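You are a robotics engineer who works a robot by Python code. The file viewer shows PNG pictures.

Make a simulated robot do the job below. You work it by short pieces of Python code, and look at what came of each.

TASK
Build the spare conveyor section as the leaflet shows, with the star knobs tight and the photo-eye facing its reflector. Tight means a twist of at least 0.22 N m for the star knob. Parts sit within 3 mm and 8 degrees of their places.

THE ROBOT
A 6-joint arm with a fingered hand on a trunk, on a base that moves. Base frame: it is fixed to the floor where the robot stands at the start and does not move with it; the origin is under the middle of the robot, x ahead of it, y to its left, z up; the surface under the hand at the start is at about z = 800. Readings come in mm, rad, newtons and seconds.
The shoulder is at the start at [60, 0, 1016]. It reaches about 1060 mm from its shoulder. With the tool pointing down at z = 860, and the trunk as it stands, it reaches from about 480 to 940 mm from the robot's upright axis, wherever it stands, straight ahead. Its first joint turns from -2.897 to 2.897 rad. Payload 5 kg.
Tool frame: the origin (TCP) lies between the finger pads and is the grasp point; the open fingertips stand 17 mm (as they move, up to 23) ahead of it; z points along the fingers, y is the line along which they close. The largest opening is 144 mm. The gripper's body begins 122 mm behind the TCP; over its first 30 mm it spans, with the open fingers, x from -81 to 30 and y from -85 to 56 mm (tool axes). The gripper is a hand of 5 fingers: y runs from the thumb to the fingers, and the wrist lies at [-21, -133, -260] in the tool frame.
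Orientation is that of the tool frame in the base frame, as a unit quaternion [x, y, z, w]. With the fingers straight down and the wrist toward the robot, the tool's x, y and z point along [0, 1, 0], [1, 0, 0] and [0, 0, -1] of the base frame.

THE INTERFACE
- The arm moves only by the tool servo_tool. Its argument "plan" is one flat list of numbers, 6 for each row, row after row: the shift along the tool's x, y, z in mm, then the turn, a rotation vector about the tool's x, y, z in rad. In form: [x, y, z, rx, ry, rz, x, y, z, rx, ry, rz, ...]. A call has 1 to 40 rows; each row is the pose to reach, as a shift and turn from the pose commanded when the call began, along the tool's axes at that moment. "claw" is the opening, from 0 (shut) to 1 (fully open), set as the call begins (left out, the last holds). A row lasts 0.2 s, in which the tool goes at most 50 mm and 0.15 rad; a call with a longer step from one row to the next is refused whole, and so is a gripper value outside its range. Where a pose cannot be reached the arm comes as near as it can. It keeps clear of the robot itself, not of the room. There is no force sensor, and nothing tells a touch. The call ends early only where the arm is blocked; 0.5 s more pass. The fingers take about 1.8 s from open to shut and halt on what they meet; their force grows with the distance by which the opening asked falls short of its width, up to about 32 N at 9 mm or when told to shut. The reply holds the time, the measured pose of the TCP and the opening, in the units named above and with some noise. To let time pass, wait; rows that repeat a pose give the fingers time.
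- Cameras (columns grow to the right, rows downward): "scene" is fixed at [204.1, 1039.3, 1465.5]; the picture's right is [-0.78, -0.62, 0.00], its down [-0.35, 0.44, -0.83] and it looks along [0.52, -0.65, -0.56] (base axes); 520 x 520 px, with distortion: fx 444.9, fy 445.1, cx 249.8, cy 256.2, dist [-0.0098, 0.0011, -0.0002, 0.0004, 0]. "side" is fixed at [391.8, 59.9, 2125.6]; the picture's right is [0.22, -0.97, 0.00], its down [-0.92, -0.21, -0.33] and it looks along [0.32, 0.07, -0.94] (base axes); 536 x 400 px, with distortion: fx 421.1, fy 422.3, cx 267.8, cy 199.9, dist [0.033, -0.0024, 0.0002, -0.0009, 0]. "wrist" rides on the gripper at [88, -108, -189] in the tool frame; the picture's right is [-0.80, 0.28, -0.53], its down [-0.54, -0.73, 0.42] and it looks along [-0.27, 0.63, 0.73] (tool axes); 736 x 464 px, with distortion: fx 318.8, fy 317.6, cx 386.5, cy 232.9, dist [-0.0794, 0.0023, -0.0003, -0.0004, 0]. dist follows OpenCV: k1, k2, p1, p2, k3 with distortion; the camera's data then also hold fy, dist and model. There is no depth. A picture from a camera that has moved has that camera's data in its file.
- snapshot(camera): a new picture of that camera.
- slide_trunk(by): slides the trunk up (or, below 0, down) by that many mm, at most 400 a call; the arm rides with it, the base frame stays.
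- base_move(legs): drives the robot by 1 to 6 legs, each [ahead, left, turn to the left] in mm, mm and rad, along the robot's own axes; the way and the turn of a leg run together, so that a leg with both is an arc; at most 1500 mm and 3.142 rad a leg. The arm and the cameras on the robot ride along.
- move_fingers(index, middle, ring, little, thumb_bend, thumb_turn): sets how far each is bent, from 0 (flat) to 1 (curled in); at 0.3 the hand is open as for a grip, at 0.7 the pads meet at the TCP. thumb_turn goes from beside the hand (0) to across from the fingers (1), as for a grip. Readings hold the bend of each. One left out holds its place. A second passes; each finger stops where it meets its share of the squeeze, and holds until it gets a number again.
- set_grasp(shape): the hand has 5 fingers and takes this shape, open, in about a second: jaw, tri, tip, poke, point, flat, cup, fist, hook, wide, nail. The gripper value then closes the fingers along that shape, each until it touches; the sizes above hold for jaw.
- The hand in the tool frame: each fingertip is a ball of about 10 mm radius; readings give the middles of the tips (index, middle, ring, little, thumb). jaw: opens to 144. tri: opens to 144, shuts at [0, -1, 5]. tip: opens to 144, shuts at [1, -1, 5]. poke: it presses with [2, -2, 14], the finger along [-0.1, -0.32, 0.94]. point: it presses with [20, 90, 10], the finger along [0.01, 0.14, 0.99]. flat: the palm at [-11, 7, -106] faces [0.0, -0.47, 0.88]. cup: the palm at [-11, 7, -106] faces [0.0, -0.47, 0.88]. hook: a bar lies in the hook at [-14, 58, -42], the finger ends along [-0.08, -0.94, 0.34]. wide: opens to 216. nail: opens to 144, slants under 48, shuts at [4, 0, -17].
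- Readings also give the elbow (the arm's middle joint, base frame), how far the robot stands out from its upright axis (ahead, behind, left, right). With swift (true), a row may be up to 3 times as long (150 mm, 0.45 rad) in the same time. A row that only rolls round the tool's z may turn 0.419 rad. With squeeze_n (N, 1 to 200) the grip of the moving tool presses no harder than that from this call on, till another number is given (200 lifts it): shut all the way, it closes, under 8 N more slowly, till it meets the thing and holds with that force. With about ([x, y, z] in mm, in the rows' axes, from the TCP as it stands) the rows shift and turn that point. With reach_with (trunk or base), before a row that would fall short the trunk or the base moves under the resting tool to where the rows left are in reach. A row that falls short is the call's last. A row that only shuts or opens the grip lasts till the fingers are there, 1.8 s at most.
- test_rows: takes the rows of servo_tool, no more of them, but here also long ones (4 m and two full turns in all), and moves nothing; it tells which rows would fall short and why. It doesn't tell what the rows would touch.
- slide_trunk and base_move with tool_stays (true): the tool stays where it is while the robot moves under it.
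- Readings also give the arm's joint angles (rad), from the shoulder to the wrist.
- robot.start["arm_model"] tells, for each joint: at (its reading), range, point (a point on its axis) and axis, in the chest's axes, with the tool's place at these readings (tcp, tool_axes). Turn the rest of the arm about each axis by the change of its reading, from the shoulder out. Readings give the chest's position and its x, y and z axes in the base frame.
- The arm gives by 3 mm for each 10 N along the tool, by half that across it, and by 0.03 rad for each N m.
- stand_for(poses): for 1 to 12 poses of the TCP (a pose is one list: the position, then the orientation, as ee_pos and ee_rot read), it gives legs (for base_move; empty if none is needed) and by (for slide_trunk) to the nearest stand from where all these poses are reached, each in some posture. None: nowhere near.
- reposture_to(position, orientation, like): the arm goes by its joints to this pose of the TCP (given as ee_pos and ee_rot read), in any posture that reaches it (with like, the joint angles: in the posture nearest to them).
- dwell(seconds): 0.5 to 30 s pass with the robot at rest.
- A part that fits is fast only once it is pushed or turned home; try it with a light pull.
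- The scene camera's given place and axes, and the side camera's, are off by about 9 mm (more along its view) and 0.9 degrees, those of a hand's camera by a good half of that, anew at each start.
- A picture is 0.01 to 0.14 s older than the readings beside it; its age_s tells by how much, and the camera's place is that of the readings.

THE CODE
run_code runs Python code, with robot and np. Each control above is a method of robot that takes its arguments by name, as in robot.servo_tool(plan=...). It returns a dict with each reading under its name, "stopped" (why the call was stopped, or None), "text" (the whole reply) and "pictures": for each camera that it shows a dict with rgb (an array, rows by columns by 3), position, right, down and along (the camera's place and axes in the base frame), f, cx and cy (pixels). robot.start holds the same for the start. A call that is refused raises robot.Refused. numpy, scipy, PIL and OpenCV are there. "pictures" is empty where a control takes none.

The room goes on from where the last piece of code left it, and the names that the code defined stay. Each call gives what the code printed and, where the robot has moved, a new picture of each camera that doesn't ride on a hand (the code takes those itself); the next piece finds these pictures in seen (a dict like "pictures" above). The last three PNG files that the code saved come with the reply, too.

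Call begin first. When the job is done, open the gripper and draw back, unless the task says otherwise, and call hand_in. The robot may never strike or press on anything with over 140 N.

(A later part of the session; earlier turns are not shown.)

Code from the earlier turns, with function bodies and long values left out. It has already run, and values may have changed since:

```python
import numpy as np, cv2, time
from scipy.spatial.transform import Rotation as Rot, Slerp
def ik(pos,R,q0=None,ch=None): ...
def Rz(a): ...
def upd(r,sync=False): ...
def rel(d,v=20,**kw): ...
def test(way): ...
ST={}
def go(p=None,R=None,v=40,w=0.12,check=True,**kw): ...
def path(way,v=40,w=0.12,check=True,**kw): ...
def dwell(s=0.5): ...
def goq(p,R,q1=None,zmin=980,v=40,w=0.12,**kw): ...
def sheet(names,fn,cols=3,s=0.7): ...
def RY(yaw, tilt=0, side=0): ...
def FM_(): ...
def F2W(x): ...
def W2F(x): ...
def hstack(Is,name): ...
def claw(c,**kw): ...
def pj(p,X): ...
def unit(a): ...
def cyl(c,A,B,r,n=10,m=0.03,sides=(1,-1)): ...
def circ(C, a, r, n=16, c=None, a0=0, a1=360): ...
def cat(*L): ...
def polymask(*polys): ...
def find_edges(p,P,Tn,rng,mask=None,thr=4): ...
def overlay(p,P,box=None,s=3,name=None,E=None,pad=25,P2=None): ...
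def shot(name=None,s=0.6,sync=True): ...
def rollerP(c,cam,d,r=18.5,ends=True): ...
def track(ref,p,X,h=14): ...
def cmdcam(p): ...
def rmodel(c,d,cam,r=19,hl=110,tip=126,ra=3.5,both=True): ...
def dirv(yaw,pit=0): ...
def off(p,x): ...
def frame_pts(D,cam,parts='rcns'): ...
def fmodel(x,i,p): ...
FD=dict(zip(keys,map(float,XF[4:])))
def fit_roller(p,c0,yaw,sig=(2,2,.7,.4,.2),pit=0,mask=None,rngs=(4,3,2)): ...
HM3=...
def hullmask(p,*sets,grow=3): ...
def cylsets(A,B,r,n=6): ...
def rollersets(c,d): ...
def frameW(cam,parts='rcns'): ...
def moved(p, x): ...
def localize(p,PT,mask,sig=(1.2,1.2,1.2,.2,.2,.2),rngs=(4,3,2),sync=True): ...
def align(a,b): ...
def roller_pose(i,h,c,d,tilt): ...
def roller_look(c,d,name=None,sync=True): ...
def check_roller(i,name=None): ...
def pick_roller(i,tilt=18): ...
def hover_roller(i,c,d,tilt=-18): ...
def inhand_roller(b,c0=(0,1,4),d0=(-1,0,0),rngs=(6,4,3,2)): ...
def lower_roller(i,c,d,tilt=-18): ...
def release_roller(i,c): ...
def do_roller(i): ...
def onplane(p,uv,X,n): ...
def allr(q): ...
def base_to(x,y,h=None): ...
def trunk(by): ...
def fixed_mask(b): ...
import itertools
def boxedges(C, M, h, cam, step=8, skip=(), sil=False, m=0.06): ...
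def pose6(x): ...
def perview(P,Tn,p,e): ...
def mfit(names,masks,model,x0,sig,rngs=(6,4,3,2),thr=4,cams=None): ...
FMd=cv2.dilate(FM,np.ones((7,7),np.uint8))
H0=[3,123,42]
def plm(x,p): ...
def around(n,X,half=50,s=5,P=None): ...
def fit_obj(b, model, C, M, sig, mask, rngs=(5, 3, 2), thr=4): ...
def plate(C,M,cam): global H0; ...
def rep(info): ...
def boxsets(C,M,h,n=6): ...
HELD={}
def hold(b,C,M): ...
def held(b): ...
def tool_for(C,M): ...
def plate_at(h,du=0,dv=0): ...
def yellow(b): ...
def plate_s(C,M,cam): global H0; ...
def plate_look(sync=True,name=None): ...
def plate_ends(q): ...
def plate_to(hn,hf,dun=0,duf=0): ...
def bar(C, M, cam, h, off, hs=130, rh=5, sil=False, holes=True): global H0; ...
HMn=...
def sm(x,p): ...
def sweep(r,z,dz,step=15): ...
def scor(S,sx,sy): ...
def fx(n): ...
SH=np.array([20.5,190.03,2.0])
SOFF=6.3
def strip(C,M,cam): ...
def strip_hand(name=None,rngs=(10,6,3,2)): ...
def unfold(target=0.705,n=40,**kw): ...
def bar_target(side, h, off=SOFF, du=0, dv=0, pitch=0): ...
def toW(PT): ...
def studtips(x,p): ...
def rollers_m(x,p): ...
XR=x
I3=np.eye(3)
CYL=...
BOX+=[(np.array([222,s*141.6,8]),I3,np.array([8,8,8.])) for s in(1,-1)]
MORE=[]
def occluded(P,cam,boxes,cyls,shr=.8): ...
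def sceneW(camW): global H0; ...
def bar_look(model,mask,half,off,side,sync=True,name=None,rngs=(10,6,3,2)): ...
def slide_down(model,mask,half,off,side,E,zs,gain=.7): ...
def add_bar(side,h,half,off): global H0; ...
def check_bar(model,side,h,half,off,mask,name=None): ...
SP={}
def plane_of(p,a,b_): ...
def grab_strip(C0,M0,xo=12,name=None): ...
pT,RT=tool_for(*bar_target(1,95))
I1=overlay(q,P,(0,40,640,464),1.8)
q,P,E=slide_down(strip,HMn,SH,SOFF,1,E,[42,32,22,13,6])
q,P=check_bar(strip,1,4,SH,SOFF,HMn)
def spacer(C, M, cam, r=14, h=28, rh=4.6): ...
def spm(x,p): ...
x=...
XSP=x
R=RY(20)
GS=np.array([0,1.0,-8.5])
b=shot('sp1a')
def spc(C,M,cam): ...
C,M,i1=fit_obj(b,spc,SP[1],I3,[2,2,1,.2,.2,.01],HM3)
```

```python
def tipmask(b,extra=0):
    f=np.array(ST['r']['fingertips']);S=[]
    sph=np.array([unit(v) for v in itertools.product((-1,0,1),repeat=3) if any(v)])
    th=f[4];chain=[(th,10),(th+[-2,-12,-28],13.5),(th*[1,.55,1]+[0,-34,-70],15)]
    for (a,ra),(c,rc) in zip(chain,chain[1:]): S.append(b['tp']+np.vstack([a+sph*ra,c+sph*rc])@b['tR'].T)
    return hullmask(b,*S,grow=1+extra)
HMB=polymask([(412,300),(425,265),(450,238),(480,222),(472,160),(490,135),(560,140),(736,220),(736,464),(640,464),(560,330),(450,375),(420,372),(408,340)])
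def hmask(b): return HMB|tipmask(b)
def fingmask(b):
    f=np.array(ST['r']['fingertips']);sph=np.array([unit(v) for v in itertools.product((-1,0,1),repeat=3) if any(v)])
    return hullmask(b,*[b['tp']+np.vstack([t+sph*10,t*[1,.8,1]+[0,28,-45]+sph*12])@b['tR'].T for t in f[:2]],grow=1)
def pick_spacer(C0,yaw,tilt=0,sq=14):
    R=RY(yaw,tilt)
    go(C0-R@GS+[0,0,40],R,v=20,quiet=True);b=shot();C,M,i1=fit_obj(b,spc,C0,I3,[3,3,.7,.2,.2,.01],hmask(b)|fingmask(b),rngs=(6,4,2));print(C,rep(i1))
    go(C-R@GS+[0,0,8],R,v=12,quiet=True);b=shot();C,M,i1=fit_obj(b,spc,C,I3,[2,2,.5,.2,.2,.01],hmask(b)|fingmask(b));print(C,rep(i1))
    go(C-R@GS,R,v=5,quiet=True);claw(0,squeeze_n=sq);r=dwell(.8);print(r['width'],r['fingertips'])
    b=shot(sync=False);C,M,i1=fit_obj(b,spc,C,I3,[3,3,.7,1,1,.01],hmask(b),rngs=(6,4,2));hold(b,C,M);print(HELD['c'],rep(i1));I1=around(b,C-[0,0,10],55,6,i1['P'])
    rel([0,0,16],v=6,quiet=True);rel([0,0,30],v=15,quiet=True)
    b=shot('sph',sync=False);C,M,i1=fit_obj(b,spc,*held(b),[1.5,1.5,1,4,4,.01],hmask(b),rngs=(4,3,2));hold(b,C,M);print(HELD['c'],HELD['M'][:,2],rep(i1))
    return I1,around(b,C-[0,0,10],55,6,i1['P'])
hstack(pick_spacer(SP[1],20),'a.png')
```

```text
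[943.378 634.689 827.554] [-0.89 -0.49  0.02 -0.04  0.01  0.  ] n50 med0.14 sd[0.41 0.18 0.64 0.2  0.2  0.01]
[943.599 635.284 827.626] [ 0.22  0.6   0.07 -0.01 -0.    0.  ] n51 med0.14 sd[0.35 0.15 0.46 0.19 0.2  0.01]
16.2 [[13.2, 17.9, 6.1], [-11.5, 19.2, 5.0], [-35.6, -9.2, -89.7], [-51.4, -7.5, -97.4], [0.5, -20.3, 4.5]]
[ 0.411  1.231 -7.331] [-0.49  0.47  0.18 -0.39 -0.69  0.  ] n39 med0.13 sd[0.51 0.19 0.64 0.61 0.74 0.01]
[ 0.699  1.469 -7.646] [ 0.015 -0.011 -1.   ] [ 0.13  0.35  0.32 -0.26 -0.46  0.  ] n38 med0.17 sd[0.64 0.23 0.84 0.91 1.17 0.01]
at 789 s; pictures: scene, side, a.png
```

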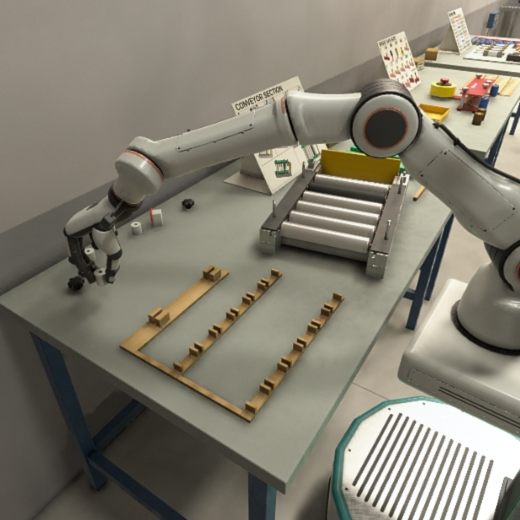

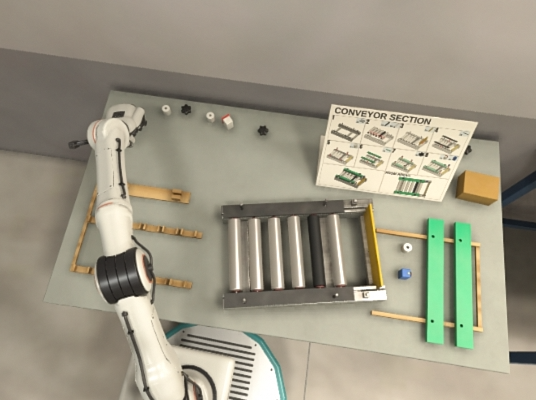

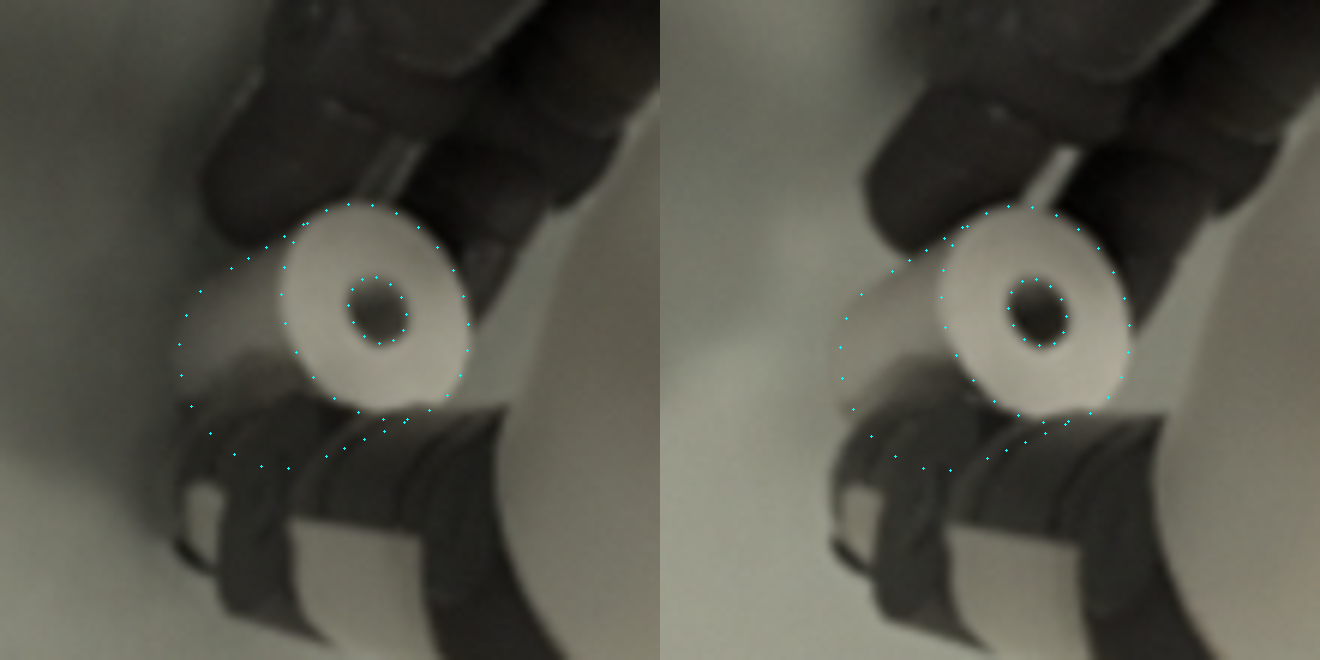

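```python
SPH=26.3
def part_look(model,sets,depth,target,sig=(.7,.7,.3,1.5,1.5,.01),sync=True,name=None,refit=True,rngs=(4,3,2)):
    b=shot(name,sync=False);c0=HELD['c'].copy();M0=HELD['M'].copy();C,M=held(b);i=dict(n=0,med=0)
    if refit: C,M,i=fit_obj(b,model,C,M,sig,hmask(b),rngs=rngs);hold(b,C,M)
    PT=sceneW(b['position'])
    q,i2=localize(b,PT,HM3|hmask(b)|fingmask(b)|hullmask(b,*sets(C,M)),sync=sync)
    C,M=held(q);e=W2F(C-M[:,2]*depth)-np.r_[target,0];lag=q['tp']-ST['p']
    print('slip',(HELD['c']-c0).round(1),np.degrees(Rot.from_matrix(M0.T@HELD['M']).as_rotvec()).round(1),i['n'],i['med'],'loc',i2['x'][:3].round(1),i2['n'],i2['med'],'| bottom',e.round(1),'lean',np.degrees(M[:2,2]@FM_()[:2,:2]).round(1),'lag',lag.round(1))
    return q,np.vstack([model(C,M,q['position'])[0],PT[0]]),e,lag
def upright_pose(target,h,depth,yaw):
    R=RY(yaw);R=align(R@HELD['M'][:,2],[0,0,1])@R
    return F2W(np.r_[target,h+depth])-R@HELD['c'],R
def spsets(C,M): return cylsets(C,C-M[:,2]*SPH,13.5,1)
def hover_spacer(t,yaw):
    p,R=upright_pose(t,100,SPH,yaw)
    go(ST['p']*[1,1,0]+[0,0,p[2]],quiet=True);go(p,R,v=35,w=.1,quiet=True)
    go(*upright_pose(t,70,SPH,yaw),v=12,quiet=True);q,P,e,lag=part_look(spc,spsets,SPH,t)
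    for it in range(5):
        go(*upright_pose(t,58.5,SPH,yaw),v=4,w=.02,quiet=True);q,P,e,lag=part_look(spc,spsets,SPH,t)
        if np.linalg.norm(e[:2])<.6:break
    I=overlay(q,P,(150,100,560,464),2)
    go(*upright_pose(t,51,SPH,yaw),v=1.5,w=.02,quiet=True);q,P,e,lag=part_look(spc,spsets,SPH,t,sync=False)
    return q,P,e,lag,I
STUD={'FL':np.array([-129.6,141.6]),'FR':np.array([129.6,141.6]),'NL':np.array([-129.6,-141.6]),'NR':np.array([129.6,-141.6])}
q,P,e,lag,I=hover_spacer(STUD['FL'],5);hstack([I,around(q,F2W(np.r_[STUD['FL'],56]),52,7,P)],'a.png')
```

```text
slip [-0.5 -0.4 -0. ] [1.  0.7 0. ] 36 0.16 loc [ 0.2 -1.6  0.8] 149 0.32 | bottom [ 0.  -3.  71.2] lean [ 1.1 -0.2] lag [0. 0. 0.]
slip [-0.1 -0.  -0. ] [ 0.5  0.3 -0. ] 38 0.12 loc [-0.2 -1.2 -0.1] 140 0.29 | bottom [-0.8  0.5 58.2] lean [0.6 0. ] lag [0. 0. 0.]
slip [ 0.  0. -0.] [ 0.1  0.2 -0. ] 38 0.12 loc [ 1.  -1.6  0.4] 141 0.29 | bottom [ 0.3  0.8 57.8] lean [0.3 0.1] lag [0. 0. 0.]
slip [ 0.6 -0.1  0. ] [-0.6 -0.9  0. ] 39 0.15 loc [ 0.6 -1.  -0.9] 139 0.32 | bottom [-0.5  0.1 58.7] lean [-1.  -0.7] lag [0. 0. 0.]
slip [-0.3  0.3 -0.1] [0.5 0.1 0. ] 39 0.13 loc [ 0.8 -0.4  0.8] 131 0.3 | bottom [ 0.6  0.2 51.1] lean [0.1 0.3] lag [ 0.1 -0.3  0. ]
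at 802 s; pictures: scene, side, a.png
```

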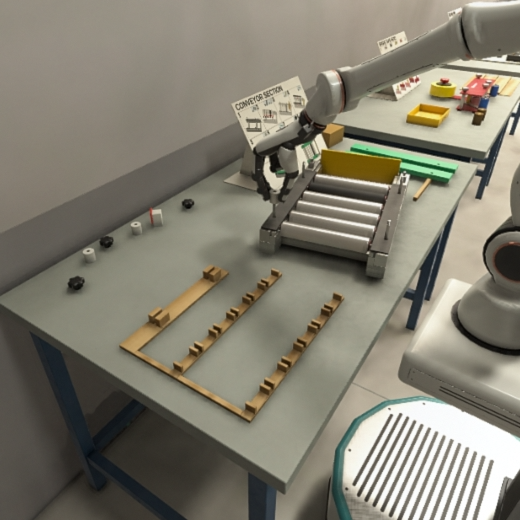

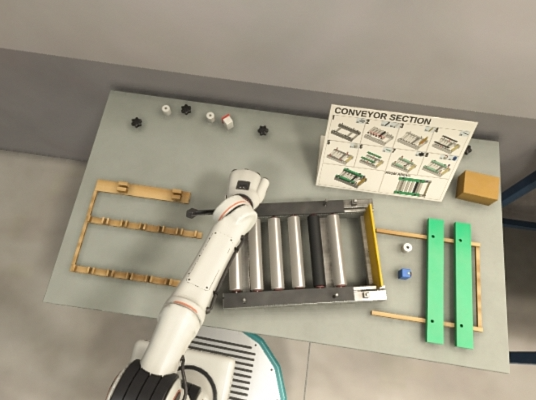

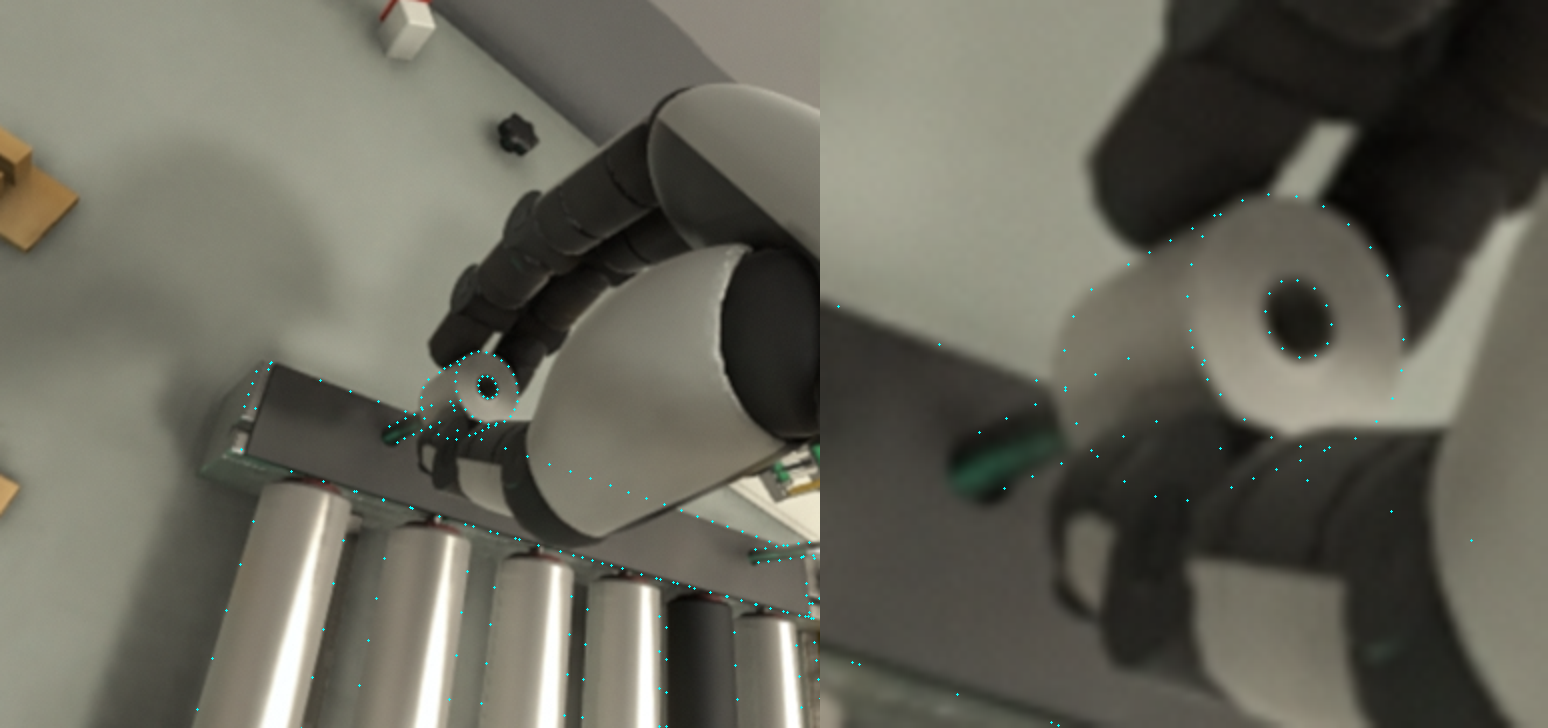

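```python
def finish_spacer(t,e):
    for h in(36,18,6,3):
        rel(FM_()@np.array([-.6*e[0],-.6*e[1],h-e[2]]),v=4,quiet=True);q,P,e,lag=part_look(spc,spsets,SPH,t,sync=False)
        if lag[2]>2.5 and h>5: raise RuntimeError('jam')
    claw(0.3,squeeze_n=200);dwell();rel([0,0,65],v=15,quiet=True)
    A=np.r_[t,4.];CYL.append((A,A+[0,0,SPH],13.45));b=shot(sync=False);q,i2=localize(b,sceneW(b['position']),HM3)
    C,M,i=fit_obj(q,spc,F2W(A+[0,0,SPH]),I3,[.4,.4,3,.3,.3,.01],hmask(q)|fingmask(q));print('seat',rep(i))
    return around(q,C,52,7,i['P'])
I0=finish_spacer(STUD['FL'],e)
go(ST['p']*[1,1,0]+[0,0,980],quiet=True);claw(0.3)
print(test([(SP[3]-RY(10)@GS+[0,0,60],RY(10)),(SP[3]-RY(10)@GS,RY(10))]))
print(ik(SP[3]-RY(10)@GS,RY(10)),ik(SP[2]-RY(20)@GS,RY(20)),ik(SP[2]-RY(20)@GS+[0,0,60],RY(20)))
I0.save('a.png')
```

```text
slip [-0.2  0.8 -0.1] [-0.4  0.2 -0. ] 36 0.14 loc [-0.5 -0.9  0.4] 120 0.43 | bottom [ 0.2 -0.7 35.7] lean [-0.1  0.6] lag [-1.4 -0.1 -0.4]
slip [-0.1 -0.7  0. ] [ 0.2 -0.1 -0. ] 32 0.29 loc [-1.1 -1.7  0.7] 96 0.35 | bottom [ 1.  -0.9 17.3] lean [-0.   0.4] lag [-1.  -1.1 -1.1]
slip [-0.  -0.2 -0. ] [0.5 0.6 0. ] 32 0.3 loc [-0.7 -1.6 -0.2] 89 0.35 | bottom [-0.3 -1.6  7.9] lean [1.1 0.7] lag [-2.  -1.1  0.7]
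slip [-0.4 -0.3 -0.1] [0.6 0.5 0. ] 31 0.34 loc [-0.8 -0.9  0.3] 81 0.27 | bottom [ 0.4 -1.   5.3] lean [1.5 0.5] lag [-1.9 -1.5  2.9]
seat [ 0.2   0.12  3.63  0.09  0.07 -0.  ] n53 med0.27 sd[0.31 0.24 0.71 0.28 0.28 0.01]
would fall short: row 2 (row 2: the arm is stretched; short by 4.0 mm and 0.0 rad; another posture of the arm reaches the last pose; with reach_with the robot looks for a place from which the rows are in reach)
fingertips at the last pose, as now bent (base frame): [[1137.0, 428.0, 815.0], [1141.0, 403.0, 816.0], [1104.0, 374.0, 898.0], [1105.0, 357.0, 908.0], [1076.0, 405.0, 816.0]]
(array([-0.136,  1.294,  0.   ,  0.355, -0.263,  0.988, -0.264]), 1.1536608598282911e-13) (array([-0.306,  1.387,  0.   ,  0.205, -0.263,  0.99 , -0.264]), 25.151120799171157) (array([-0.306,  1.313,  0.   ,  0.205, -0.286,  1.065, -0.286]), 30.08388923473731)
at 814 s; pictures: scene, side, a.png
```

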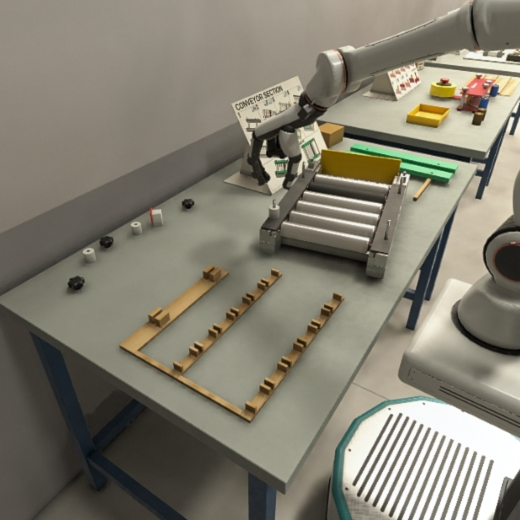

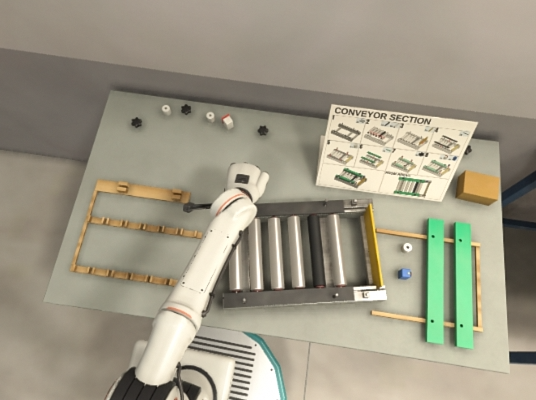

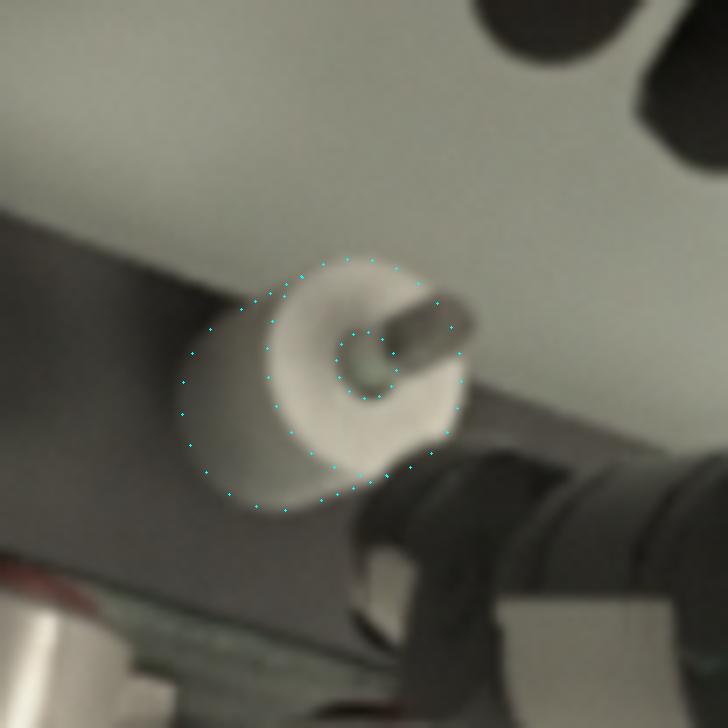

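```python
for n,uv_,yaw in[('M0',(-30,60,110),16),('M1',(-100,-60,120),30),('M2',(60,200,110),10),('M3',(140,-120,110),10)]:
    goq(F2W(uv_),RY(yaw),zmin=960,quiet=True);shot(n)
def mm(x,p):
    global H0
    cam=W2F(p['position']);H0=SH
    L=[frame_pts(FD,cam)]+[cyl(cam,[u,-100,-7.5],[u,100,-7.5],19,12) for u in XR[:6]]+[circ(np.array([a*129.6,b_*141.6,55.9]),[0,0,1],3,3,cam,140,220) for a in(1,-1) for b_ in(1,-1)]
    for k,s in((0,1),(3,-1)): L.append(boxedges(np.array([x[k],s*135.3+x[k+1],x[6]/2]),Rz(90+x[k+2]),[20.5,190,x[6]/2],cam,step=16,sil=True))
    L.append(spacer(np.r_[STUD['FL'],x[7]],I3,cam,13.45,x[7]-x[6],4.1))
    P,Tn=cat(*L);key=id(p)
    if key not in VIS: VIS[key]=~occluded(P,cam,BOX,CYL)&(np.linalg.norm(P-cam,axis=1)>5)
    return toW((P[VIS[key]],Tn[VIS[key]]))
VIS={}
x,info=mfit(['M0','M1','M2','M3'],[HM3]*4,mm,[0,0,0,0,0,0,4,32],[1,1,.3,1,1,.3,1,2],rngs=(3,2));XM=x;print(info['e'])
overlay(info['vs'][0],info['P'][0],(100,100,400,400),5,'a.png')
```

```text
[ 0.45 -0.19  0.15 -0.24  0.12  0.27  4.48 32.84] 934 0.21 [0.21 0.12 0.05 0.23 0.14 0.06 0.2  0.22]
[[ 0.412  0.725 -0.348  0.053 -0.059 -0.124]
 [-1.     0.736  0.599  0.128  0.036 -0.128]
 [ 0.459  0.817  0.759  0.148 -0.065 -0.136]
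 [ 0.245  0.185 -0.802  0.075 -0.054 -0.08 ]]
at 823 s; pictures: scene, side, a.png
```

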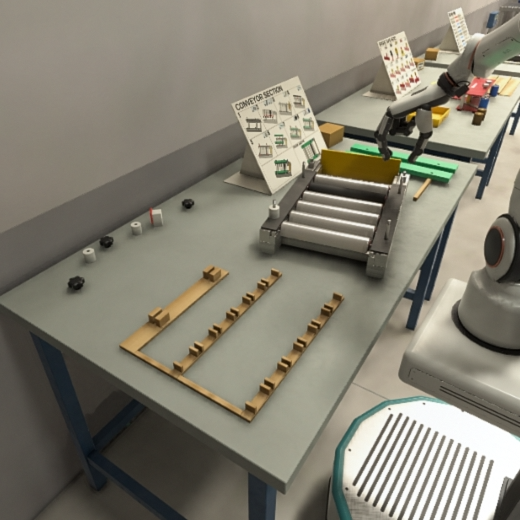

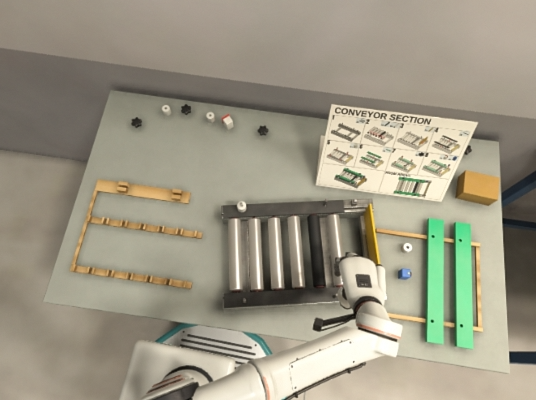

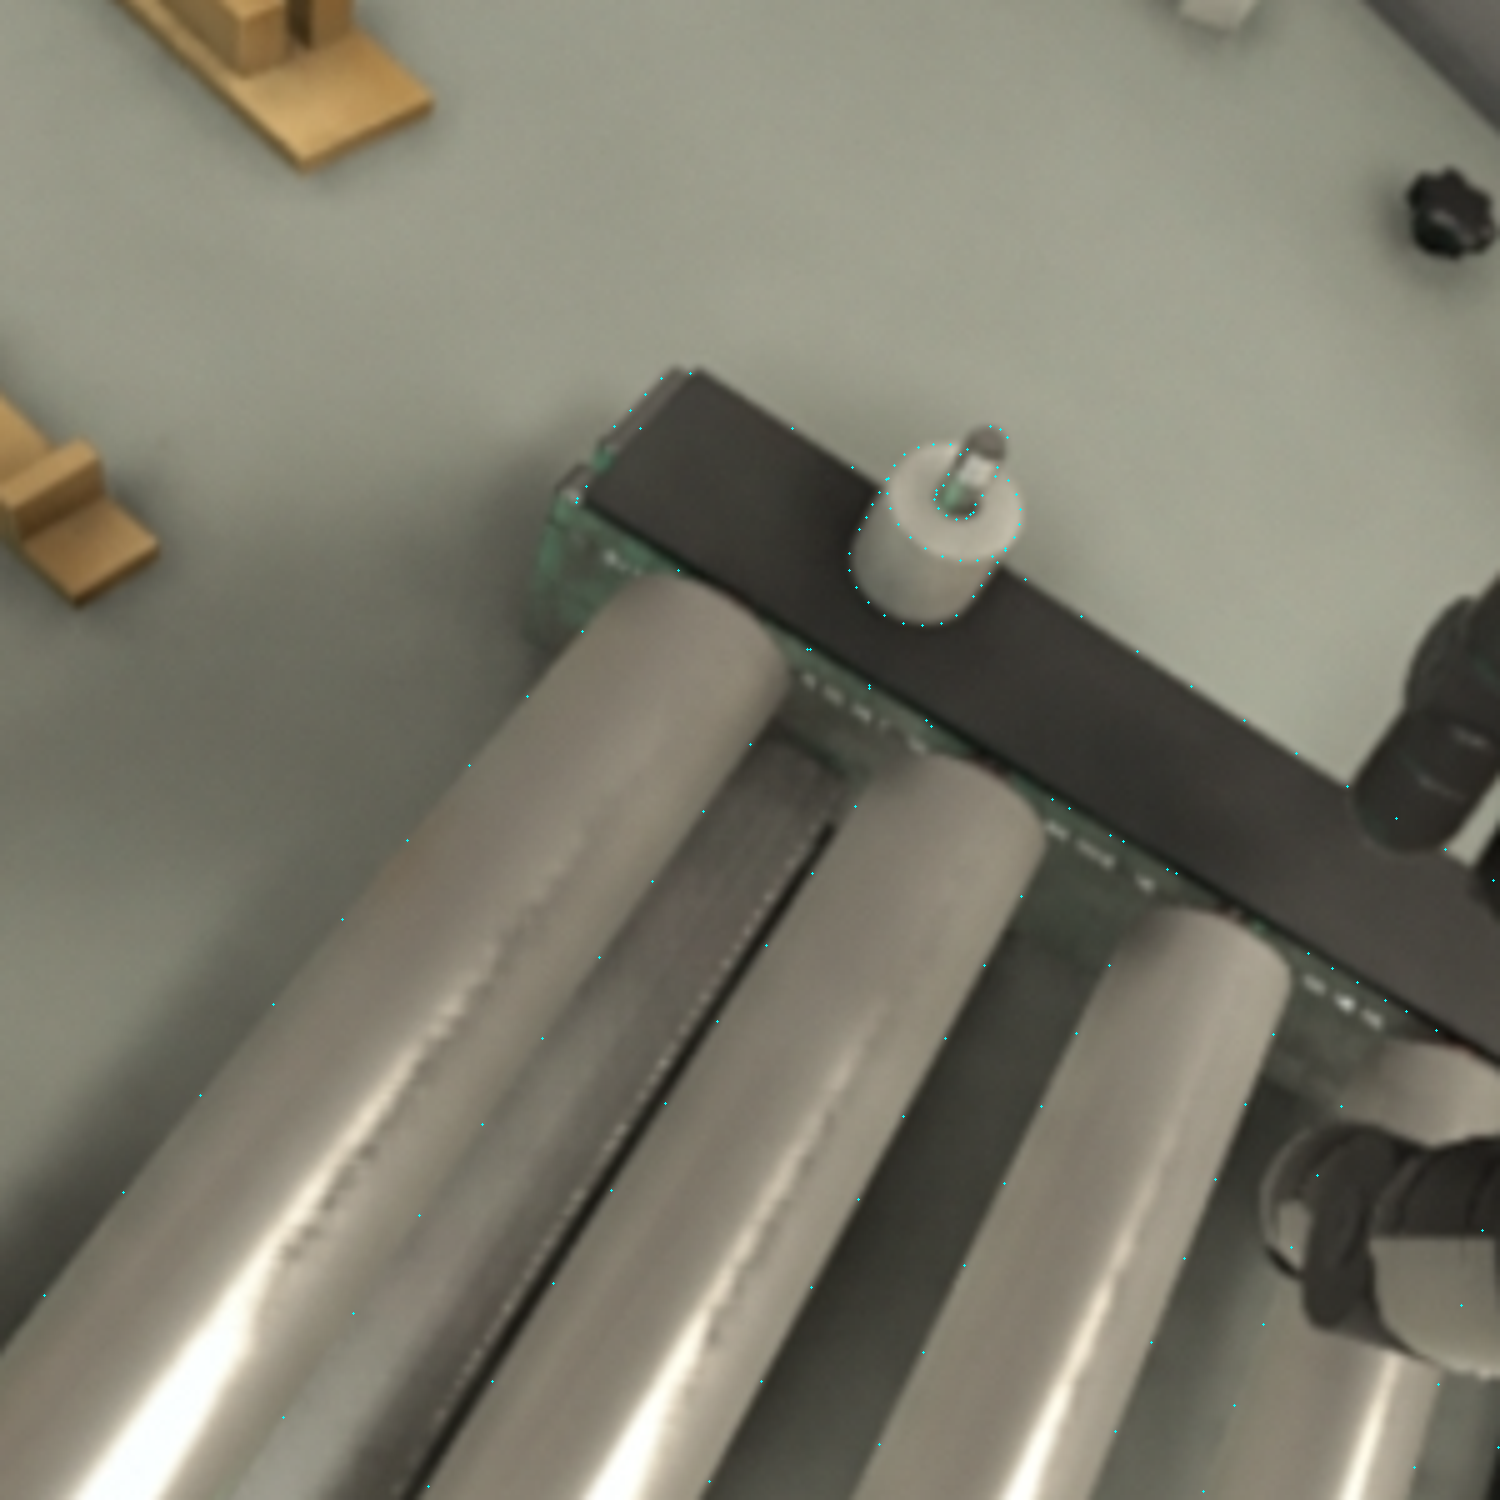

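```python
SPH=28.;XSP[8]=28.;CYL[-1]=(np.r_[STUD['FL'],4.4],np.r_[STUD['FL'],32.6],13.45)
MORE.clear()
for k,s in((0,1),(3,-1)):
    def f(cam,k=k,s=s):
        global H0;H0=SH;return boxedges(np.array([XM[k],s*135.3+XM[k+1],2.2]),Rz(90+XM[k+2]),[20.5,190,2.2],cam,step=16,sil=True)
    MORE.append(f)
def finish_spacer(t,e):
    for h in(36,18,7,3):
        rel(FM_()@np.array([-.5*e[0],-.5*e[1],h-e[2]]),v=4,quiet=True);q,P,e,lag=part_look(spc,spsets,SPH,t,sync=False)
        if lag[2]>3 and h>5: raise RuntimeError('jam')
    claw(0.3,squeeze_n=200);dwell();rel([0,0,65],v=15,quiet=True)
    A=np.r_[t,4.4];CYL.append((A,A+[0,0,SPH],13.45));b=shot(sync=False);q,i2=localize(b,sceneW(b['position']),HM3)
    C,M,i=fit_obj(q,spc,F2W(A+[0,0,SPH]),I3,[.4,.4,3,.3,.3,.01],hmask(q)|fingmask(q));print('seat',rep(i))
    return around(q,C,55,6,i['P'])
def pick_spacer(C0,yaw,tilt=0,sq=14):
    R=RY(yaw,tilt);Gc=np.array([0,1.0,5.]);up=np.array([0,0,13.])
    go(C0-up-R@Gc+[0,0,40],R,v=20,quiet=True);b=shot();C,M,i1=fit_obj(b,spc,C0,I3,[3,3,.7,.2,.2,.01],hmask(b)|fingmask(b),rngs=(6,4,2));print(C,rep(i1))
    go(C-up-R@Gc+[0,0,8],R,v=12,quiet=True);b=shot();C,M,i1=fit_obj(b,spc,C,I3,[2,2,.5,.2,.2,.01],hmask(b)|fingmask(b));print(C,rep(i1))
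    go(C-up-R@Gc,R,v=5,quiet=True);claw(0,squeeze_n=sq);r=dwell(.8);print(r['width'],r['fingertips'])
    b=shot(sync=False);C,M,i1=fit_obj(b,spc,C,I3,[3,3,.7,1,1,.01],hmask(b),rngs=(6,4,2));hold(b,C,M);print(HELD['c'],rep(i1))
    rel([0,0,16],v=6,quiet=True);rel([0,0,30],v=15,quiet=True)
    b=shot('sph',sync=False);C,M,i1=fit_obj(b,spc,*held(b),[1.5,1.5,.6,4,4,.01],hmask(b),rngs=(4,3,2));hold(b,C,M);print(HELD['c'],HELD['M'][:,2],rep(i1))
    return around(b,C-[0,0,10],55,6,i1['P'])
goq(np.array([760,230,1000.]),RY(0),quiet=True)
base_to(163,470,0.077)
goq(SP[2]+[-20,0,110],RY(5,5),zmin=930)
I1=pick_spacer(SP[2],5,5)
go(np.array([1000,480,985.]),quiet=True);go(np.array([860,150,1000.]),RY(-15),quiet=True)
q,P,e,lag,I=hover_spacer(STUD['FR'],-20);hstack([I1,around(q,F2W(np.r_[STUD['FR'],56]),55,6,P)],'a.png')
```

```text
Traceback (most recent call last):
  File "code89", line 25, in <module>
    goq(np.array([760,230,1000.]),RY(0),quiet=True)
    ~~~^^^^^^^^^^^^^^^^^^^^^^^^^^^^^^^^^^^^^^^^^^^^
RuntimeError: path low 974
at 823 s; pictures: none, as the robot has not moved
```

```python
go(np.array([760,230,1000.]),RY(0),quiet=True)
base_to(163,470,0.077)
go(SP[2]+[-20,0,110],RY(5,5))
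I1=pick_spacer(SP[2],5,5)
go(np.array([1000,480,985.]),quiet=True);go(np.array([860,150,1000.]),RY(-15),quiet=True)
q,P,e,lag,I=hover_spacer(STUD['FR'],-20);hstack([I1,around(q,F2W(np.r_[STUD['FR'],56]),55,6,P)],'a.png')
```

```text
base None [157.3, 474.9, 0.074] [157.7, 477.2, 1015.3] [748.1, 499.5, 1000.8]
at [1079.7  569.   936.9] err [-0.4  0.1 -0.6] [-0.1  0.3  0. ] w 43.0 q [-0.    0.89  0.    0.82 -0.2   0.81 -0.23] t 831.0
[1101.011  568.364  827.795] [ 0.9  -0.57  0.27  0.02 -0.01  0.  ] n41 med0.18 sd[0.44 0.26 0.65 0.2  0.2  0.01]
[1099.668  569.137  827.76 ] [-1.34  0.77 -0.04  0.01 -0.01 -0.  ] n50 med0.12 sd[0.35 0.22 0.44 0.19 0.19 0.01]
17.7 [[12.3, 17.0, 6.4], [-12.7, 20.4, 5.1], [-35.4, -7.4, -93.3], [-52.1, -8.0, -99.4], [0.1, -19.0, 4.2]]
[-0.245  3.131 -7.614] [ 2.26  0.18  0.25 -0.21 -0.55  0.  ] n41 med0.12 sd[0.52 0.29 0.62 0.56 0.71 0.01]
[-0.319  3.058 -7.664] [ 0.009  0.058 -0.998] [-0.07 -0.08  0.04 -0.28 -1.07  0.  ] n34 med0.10 sd[0.43 0.28 0.53 1.28 0.93 0.01]
slip [-0.8 -0.9 -0. ] [-0.2 -1.1  0. ] 39 0.16 loc [-0.1 -1.6 -0.2] 109 0.42 | bottom [ 3.3  0.7 69.5] lean [-0.6 -0.8] lag [0. 0. 0.]
slip [-0.  -0.1  0. ] [-0.1 -0.5  0. ] 38 0.12 loc [-0.8 -1.6 -1.4] 105 0.43 | bottom [ 2.3  0.1 57.1] lean [-0.2 -0.4] lag [0. 0. 0.]
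slip [-0. -0. -0.] [ 0.1 -0.4 -0. ] 38 0.14 loc [ 1.3 -0.8  0.7] 98 0.43 | bottom [-0.8  0.5 57.3] lean [0.  0.1] lag [0. 0. 0.]
slip [ 0. -0.  0.] [0. 0. 0.] 37 0.14 loc [ 0.4 -0.8 -0.9] 103 0.48 | bottom [-0.1 -0.1 58.9] lean [0. 0.] lag [0. 0. 0.]
slip [ 0.4 -0.3  0. ] [-0.5 -0.4  0. ] 33 0.15 loc [-0.3 -1.7 -1. ] 100 0.44 | bottom [ 1.   0.5 51.5] lean [-1.  -0.1] lag [ 0.8 -0.9  0.5]
at 857 s; pictures: scene, side, a.png
```

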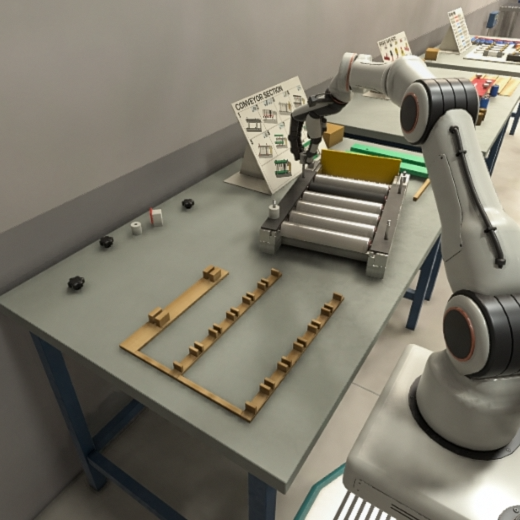

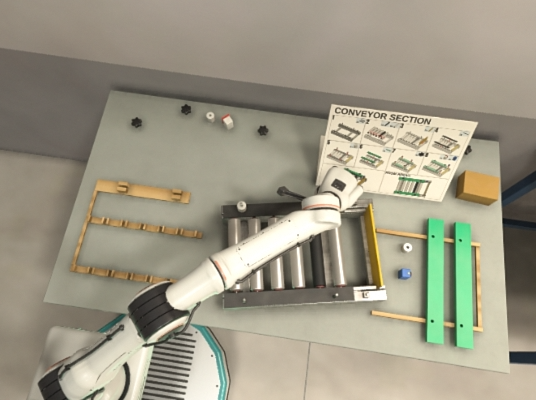

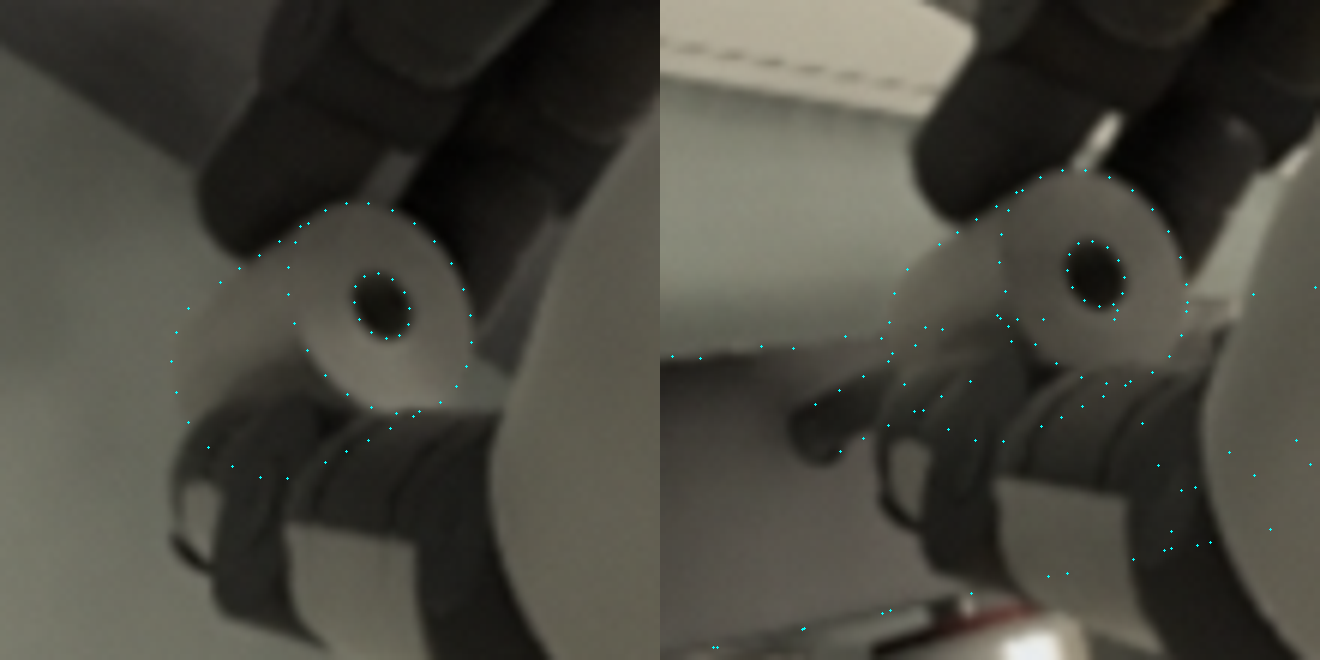

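```python
I0=finish_spacer(STUD['FR'],e)
go(ST['p']*[1,1,0]+[0,0,990],quiet=True);go(np.array([900,250,990.]),RY(-10),quiet=True)
go(SP[3]+[-20,0,110],RY(-3,7),quiet=True)
I1=pick_spacer(SP[3],-3,7)
go(np.array([1000,400,985.]),quiet=True);go(np.array([600,200,990.]),RY(-25),quiet=True)
q,P,e,lag,I=hover_spacer(STUD['NL'],-30);hstack([I0,around(q,F2W(np.r_[STUD['NL'],56]),55,6,P)],'b.png');I.save('a.png')
```

```text
slip [-0.2  0.2 -0.1] [-0.1  0.  -0. ] 37 0.16 loc [-0.8 -1.6 -1.1] 97 0.52 | bottom [ 0.8 -0.2 36.4] lean [-1.1  0. ] lag [ 0.3 -1.   0.8]
slip [-0.2  0.2 -0.1] [ 0.7  0.2 -0. ] 33 0.39 loc [ 0.2 -0.5 -1.2] 87 0.39 | bottom [ 0.1  1.4 17. ] lean [-0.4 -0.3] lag [ 1.5 -0.4 -0.3]
slip [-0.2  0.5 -0.1] [ 0.8  0.1 -0. ] 26 0.29 loc [ 0.5 -0.7 -1.7] 85 0.43 | bottom [0.  0.9 6.6] lean [ 0.2 -0.7] lag [ 1.1 -0.3 -0.7]
slip [ 0.2  0.2 -0. ] [-0.2  0.   0. ] 30 0.21 loc [ 0.  -2.1 -1.3] 83 0.47 | bottom [0.  0.9 3.5] lean [-0.  -0.7] lag [ 1.3 -0.2 -0.3]
seat [ 0.05 -0.03  0.25  0.05 -0.08 -0.  ] n47 med0.33 sd[0.24 0.32 0.67 0.28 0.28 0.01]
[1107.965  410.25   827.324] [-0.97 -0.09 -0.21  0.02  0.   -0.  ] n41 med0.16 sd[0.42 0.31 0.64 0.19 0.19 0.01]
[1108.592  410.911  827.268] [ 0.63  0.66 -0.06  0.02  0.    0.  ] n48 med0.20 sd[0.35 0.27 0.45 0.19 0.19 0.01]
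19.9 [[11.9, 18.4, 5.3], [-12.7, 19.7, 4.7], [-34.5, -8.4, -90.9], [-52.3, -7.6, -99.2], [-0.2, -20.1, 4.1]]
[ 0.588  1.774 -8.336] [-1.09  0.47 -0.14 -0.48 -0.64  0.  ] n41 med0.17 sd[0.49 0.35 0.6  0.54 0.66 0.01]
[ 0.805  1.457 -8.17 ] [ 0.01   0.107 -0.994] [-0.28  0.23 -0.2  -0.16 -0.13 -0.  ] n35 med0.16 sd[0.43 0.34 0.54 0.9  0.97 0.01]
slip [-0.8 -0.  -0.1] [ 1.1 -0.5 -0. ] 44 0.17 loc [ 0.4 -0.7  0.8] 214 0.19 | bottom [ 2.5 -1.4 72.2] lean [ 0.4 -0.7] lag [0. 0. 0.]
slip [-0.1  0.   0. ] [ 0.2 -0.5  0. ] 42 0.13 loc [ 1.1 -0.7  0.6] 204 0.18 | bottom [ 0.3  1.1 58.2] lean [ 0.  -0.7] lag [0. 0. 0.]
slip [-0. -0.  0.] [ 0.2 -0.2  0. ] 41 0.15 loc [ 1.4 -0.6 -0.1] 210 0.2 | bottom [ 0.8  0.6 58.7] lean [-0.3 -0.2] lag [0. 0. 0.]
slip [-0.7 -1.2 -0. ] [ 1.  -0.9 -0. ] 40 0.16 loc [ 0.2  0.  -0.3] 208 0.18 | bottom [-0.3 -0.5 58.1] lean [-0.2 -1.6] lag [0. 0. 0.]
slip [0.2 0.  0. ] [ 0.1 -0.1 -0. ] 40 0.18 loc [ 0.7 -1.6  0.7] 204 0.18 | bottom [-0.2 -0.5 50.7] lean [0.4 0. ] lag [-0.6 -0.2 -0.3]
at 896 s; pictures: scene, side, b.png, a.png
```

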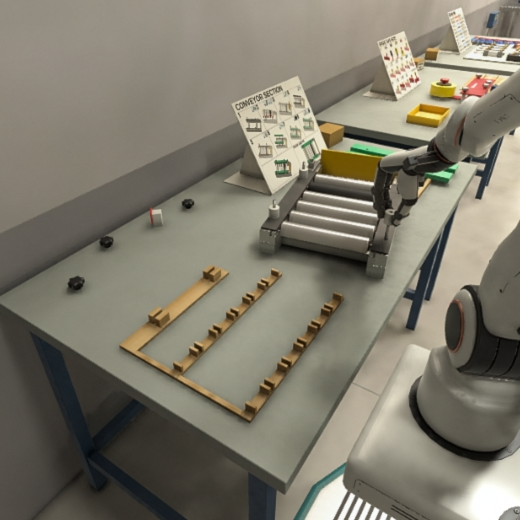

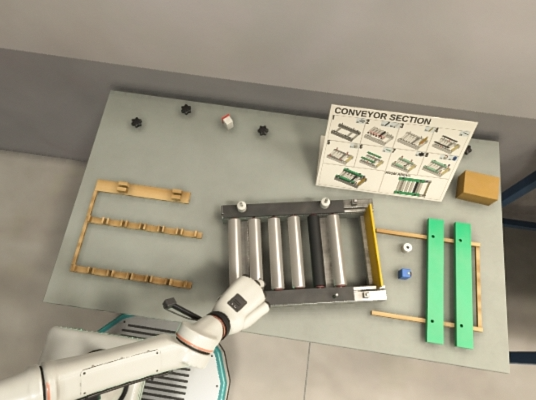

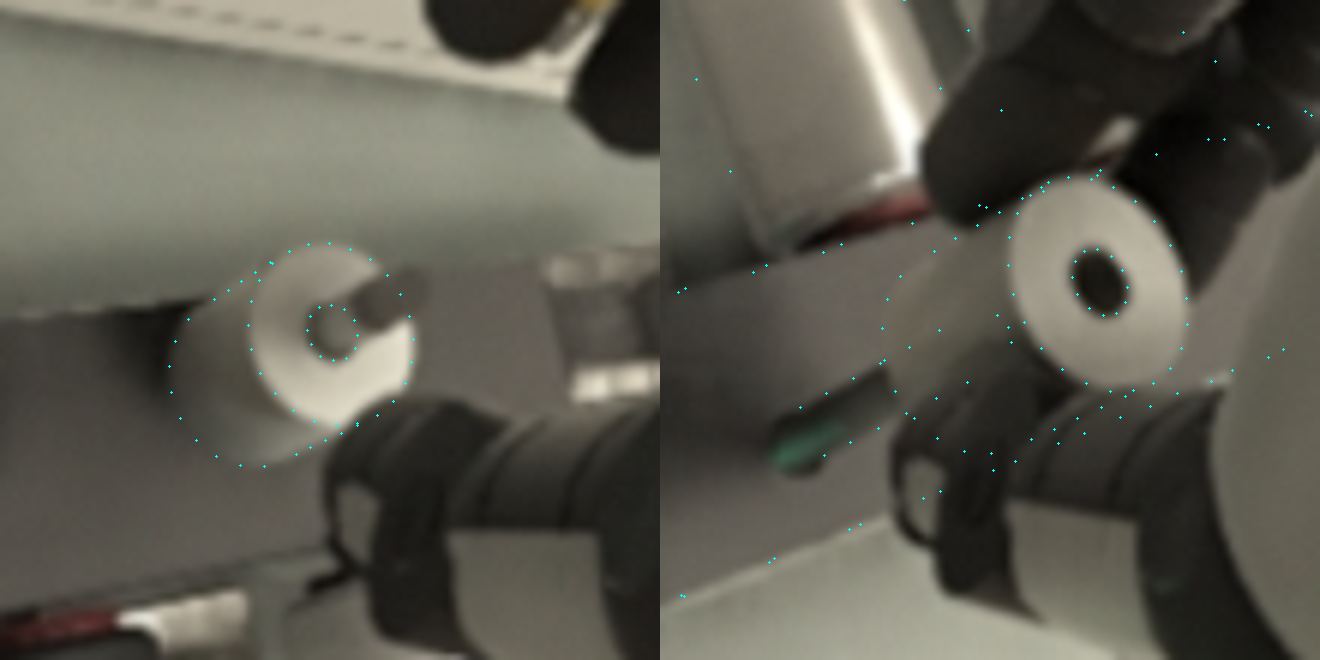

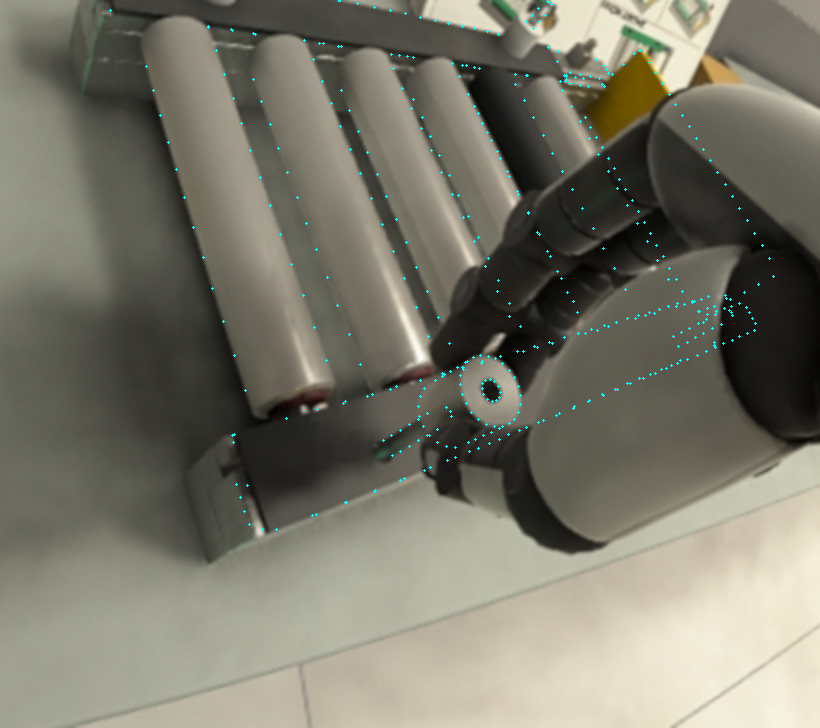

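```python
I0=finish_spacer(STUD['NL'],e)
go(ST['p']*[1,1,0]+[0,0,1010],quiet=True);go(np.array([680,400,1020.]),RY(0),quiet=True)
base_to(60,100,0.05);base_to(100,-150,0.05)
for n,p,yaw in[('G0',(760,-380,990),0),('G1',(640,-450,980),-10),('G2',(800,-520,980),-15),('G3',(720,-330,980),-50)]:
    go(np.array(p,float),RY(yaw),quiet=True);shot(n)
sheet(['G0','G1','G2','G3'],'a.png',2,1.0)
```

```text
slip [ 0.1 -0.2  0. ] [-0.6 -0.1 -0. ] 41 0.14 loc [-0.5 -2.   0. ] 198 0.19 | bottom [-0.1  0.5 36.4] lean [-0.2  0.4] lag [0.3 0.1 0.2]
slip [ 0.2  0.4 -0. ] [-0.   0.5 -0. ] 41 0.22 loc [ 1.4 -1.2  0.3] 201 0.22 | bottom [ 0.  -0.5 18. ] lean [0.1 0.7] lag [-0.7 -0.3  0.2]
slip [ 0.2 -0.2  0. ] [-0.1 -0.2 -0. ] 40 0.23 loc [ 0.2 -1.4  0.7] 189 0.25 | bottom [ 0.2 -0.   7. ] lean [-0.1  0.7] lag [-0.4 -0.6  0.3]
slip [-0.2  0.2 -0. ] [ 0.3 -0.2  0. ] 40 0.21 loc [ 0.4 -1.9  0.8] 187 0.21 | bottom [ 0.6 -0.   5.4] lean [-0.1  0.3] lag [-0.5 -0.9  2.6]
seat [-0.01 -0.22  1.68 -0.08  0.03  0.  ] n49 med0.27 sd[0.19 0.35 0.62 0.28 0.28 0.01]
base None [58.7, 100.8, 0.047] [59.4, 101.8, 1014.0] [578.5, 10.9, 1022.3]
base None [97.9, -152.8, 0.049] [99.8, -151.3, 1014.0] [621.6, -239.6, 1021.7]
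at 925 s; pictures: scene, side, a.png
```

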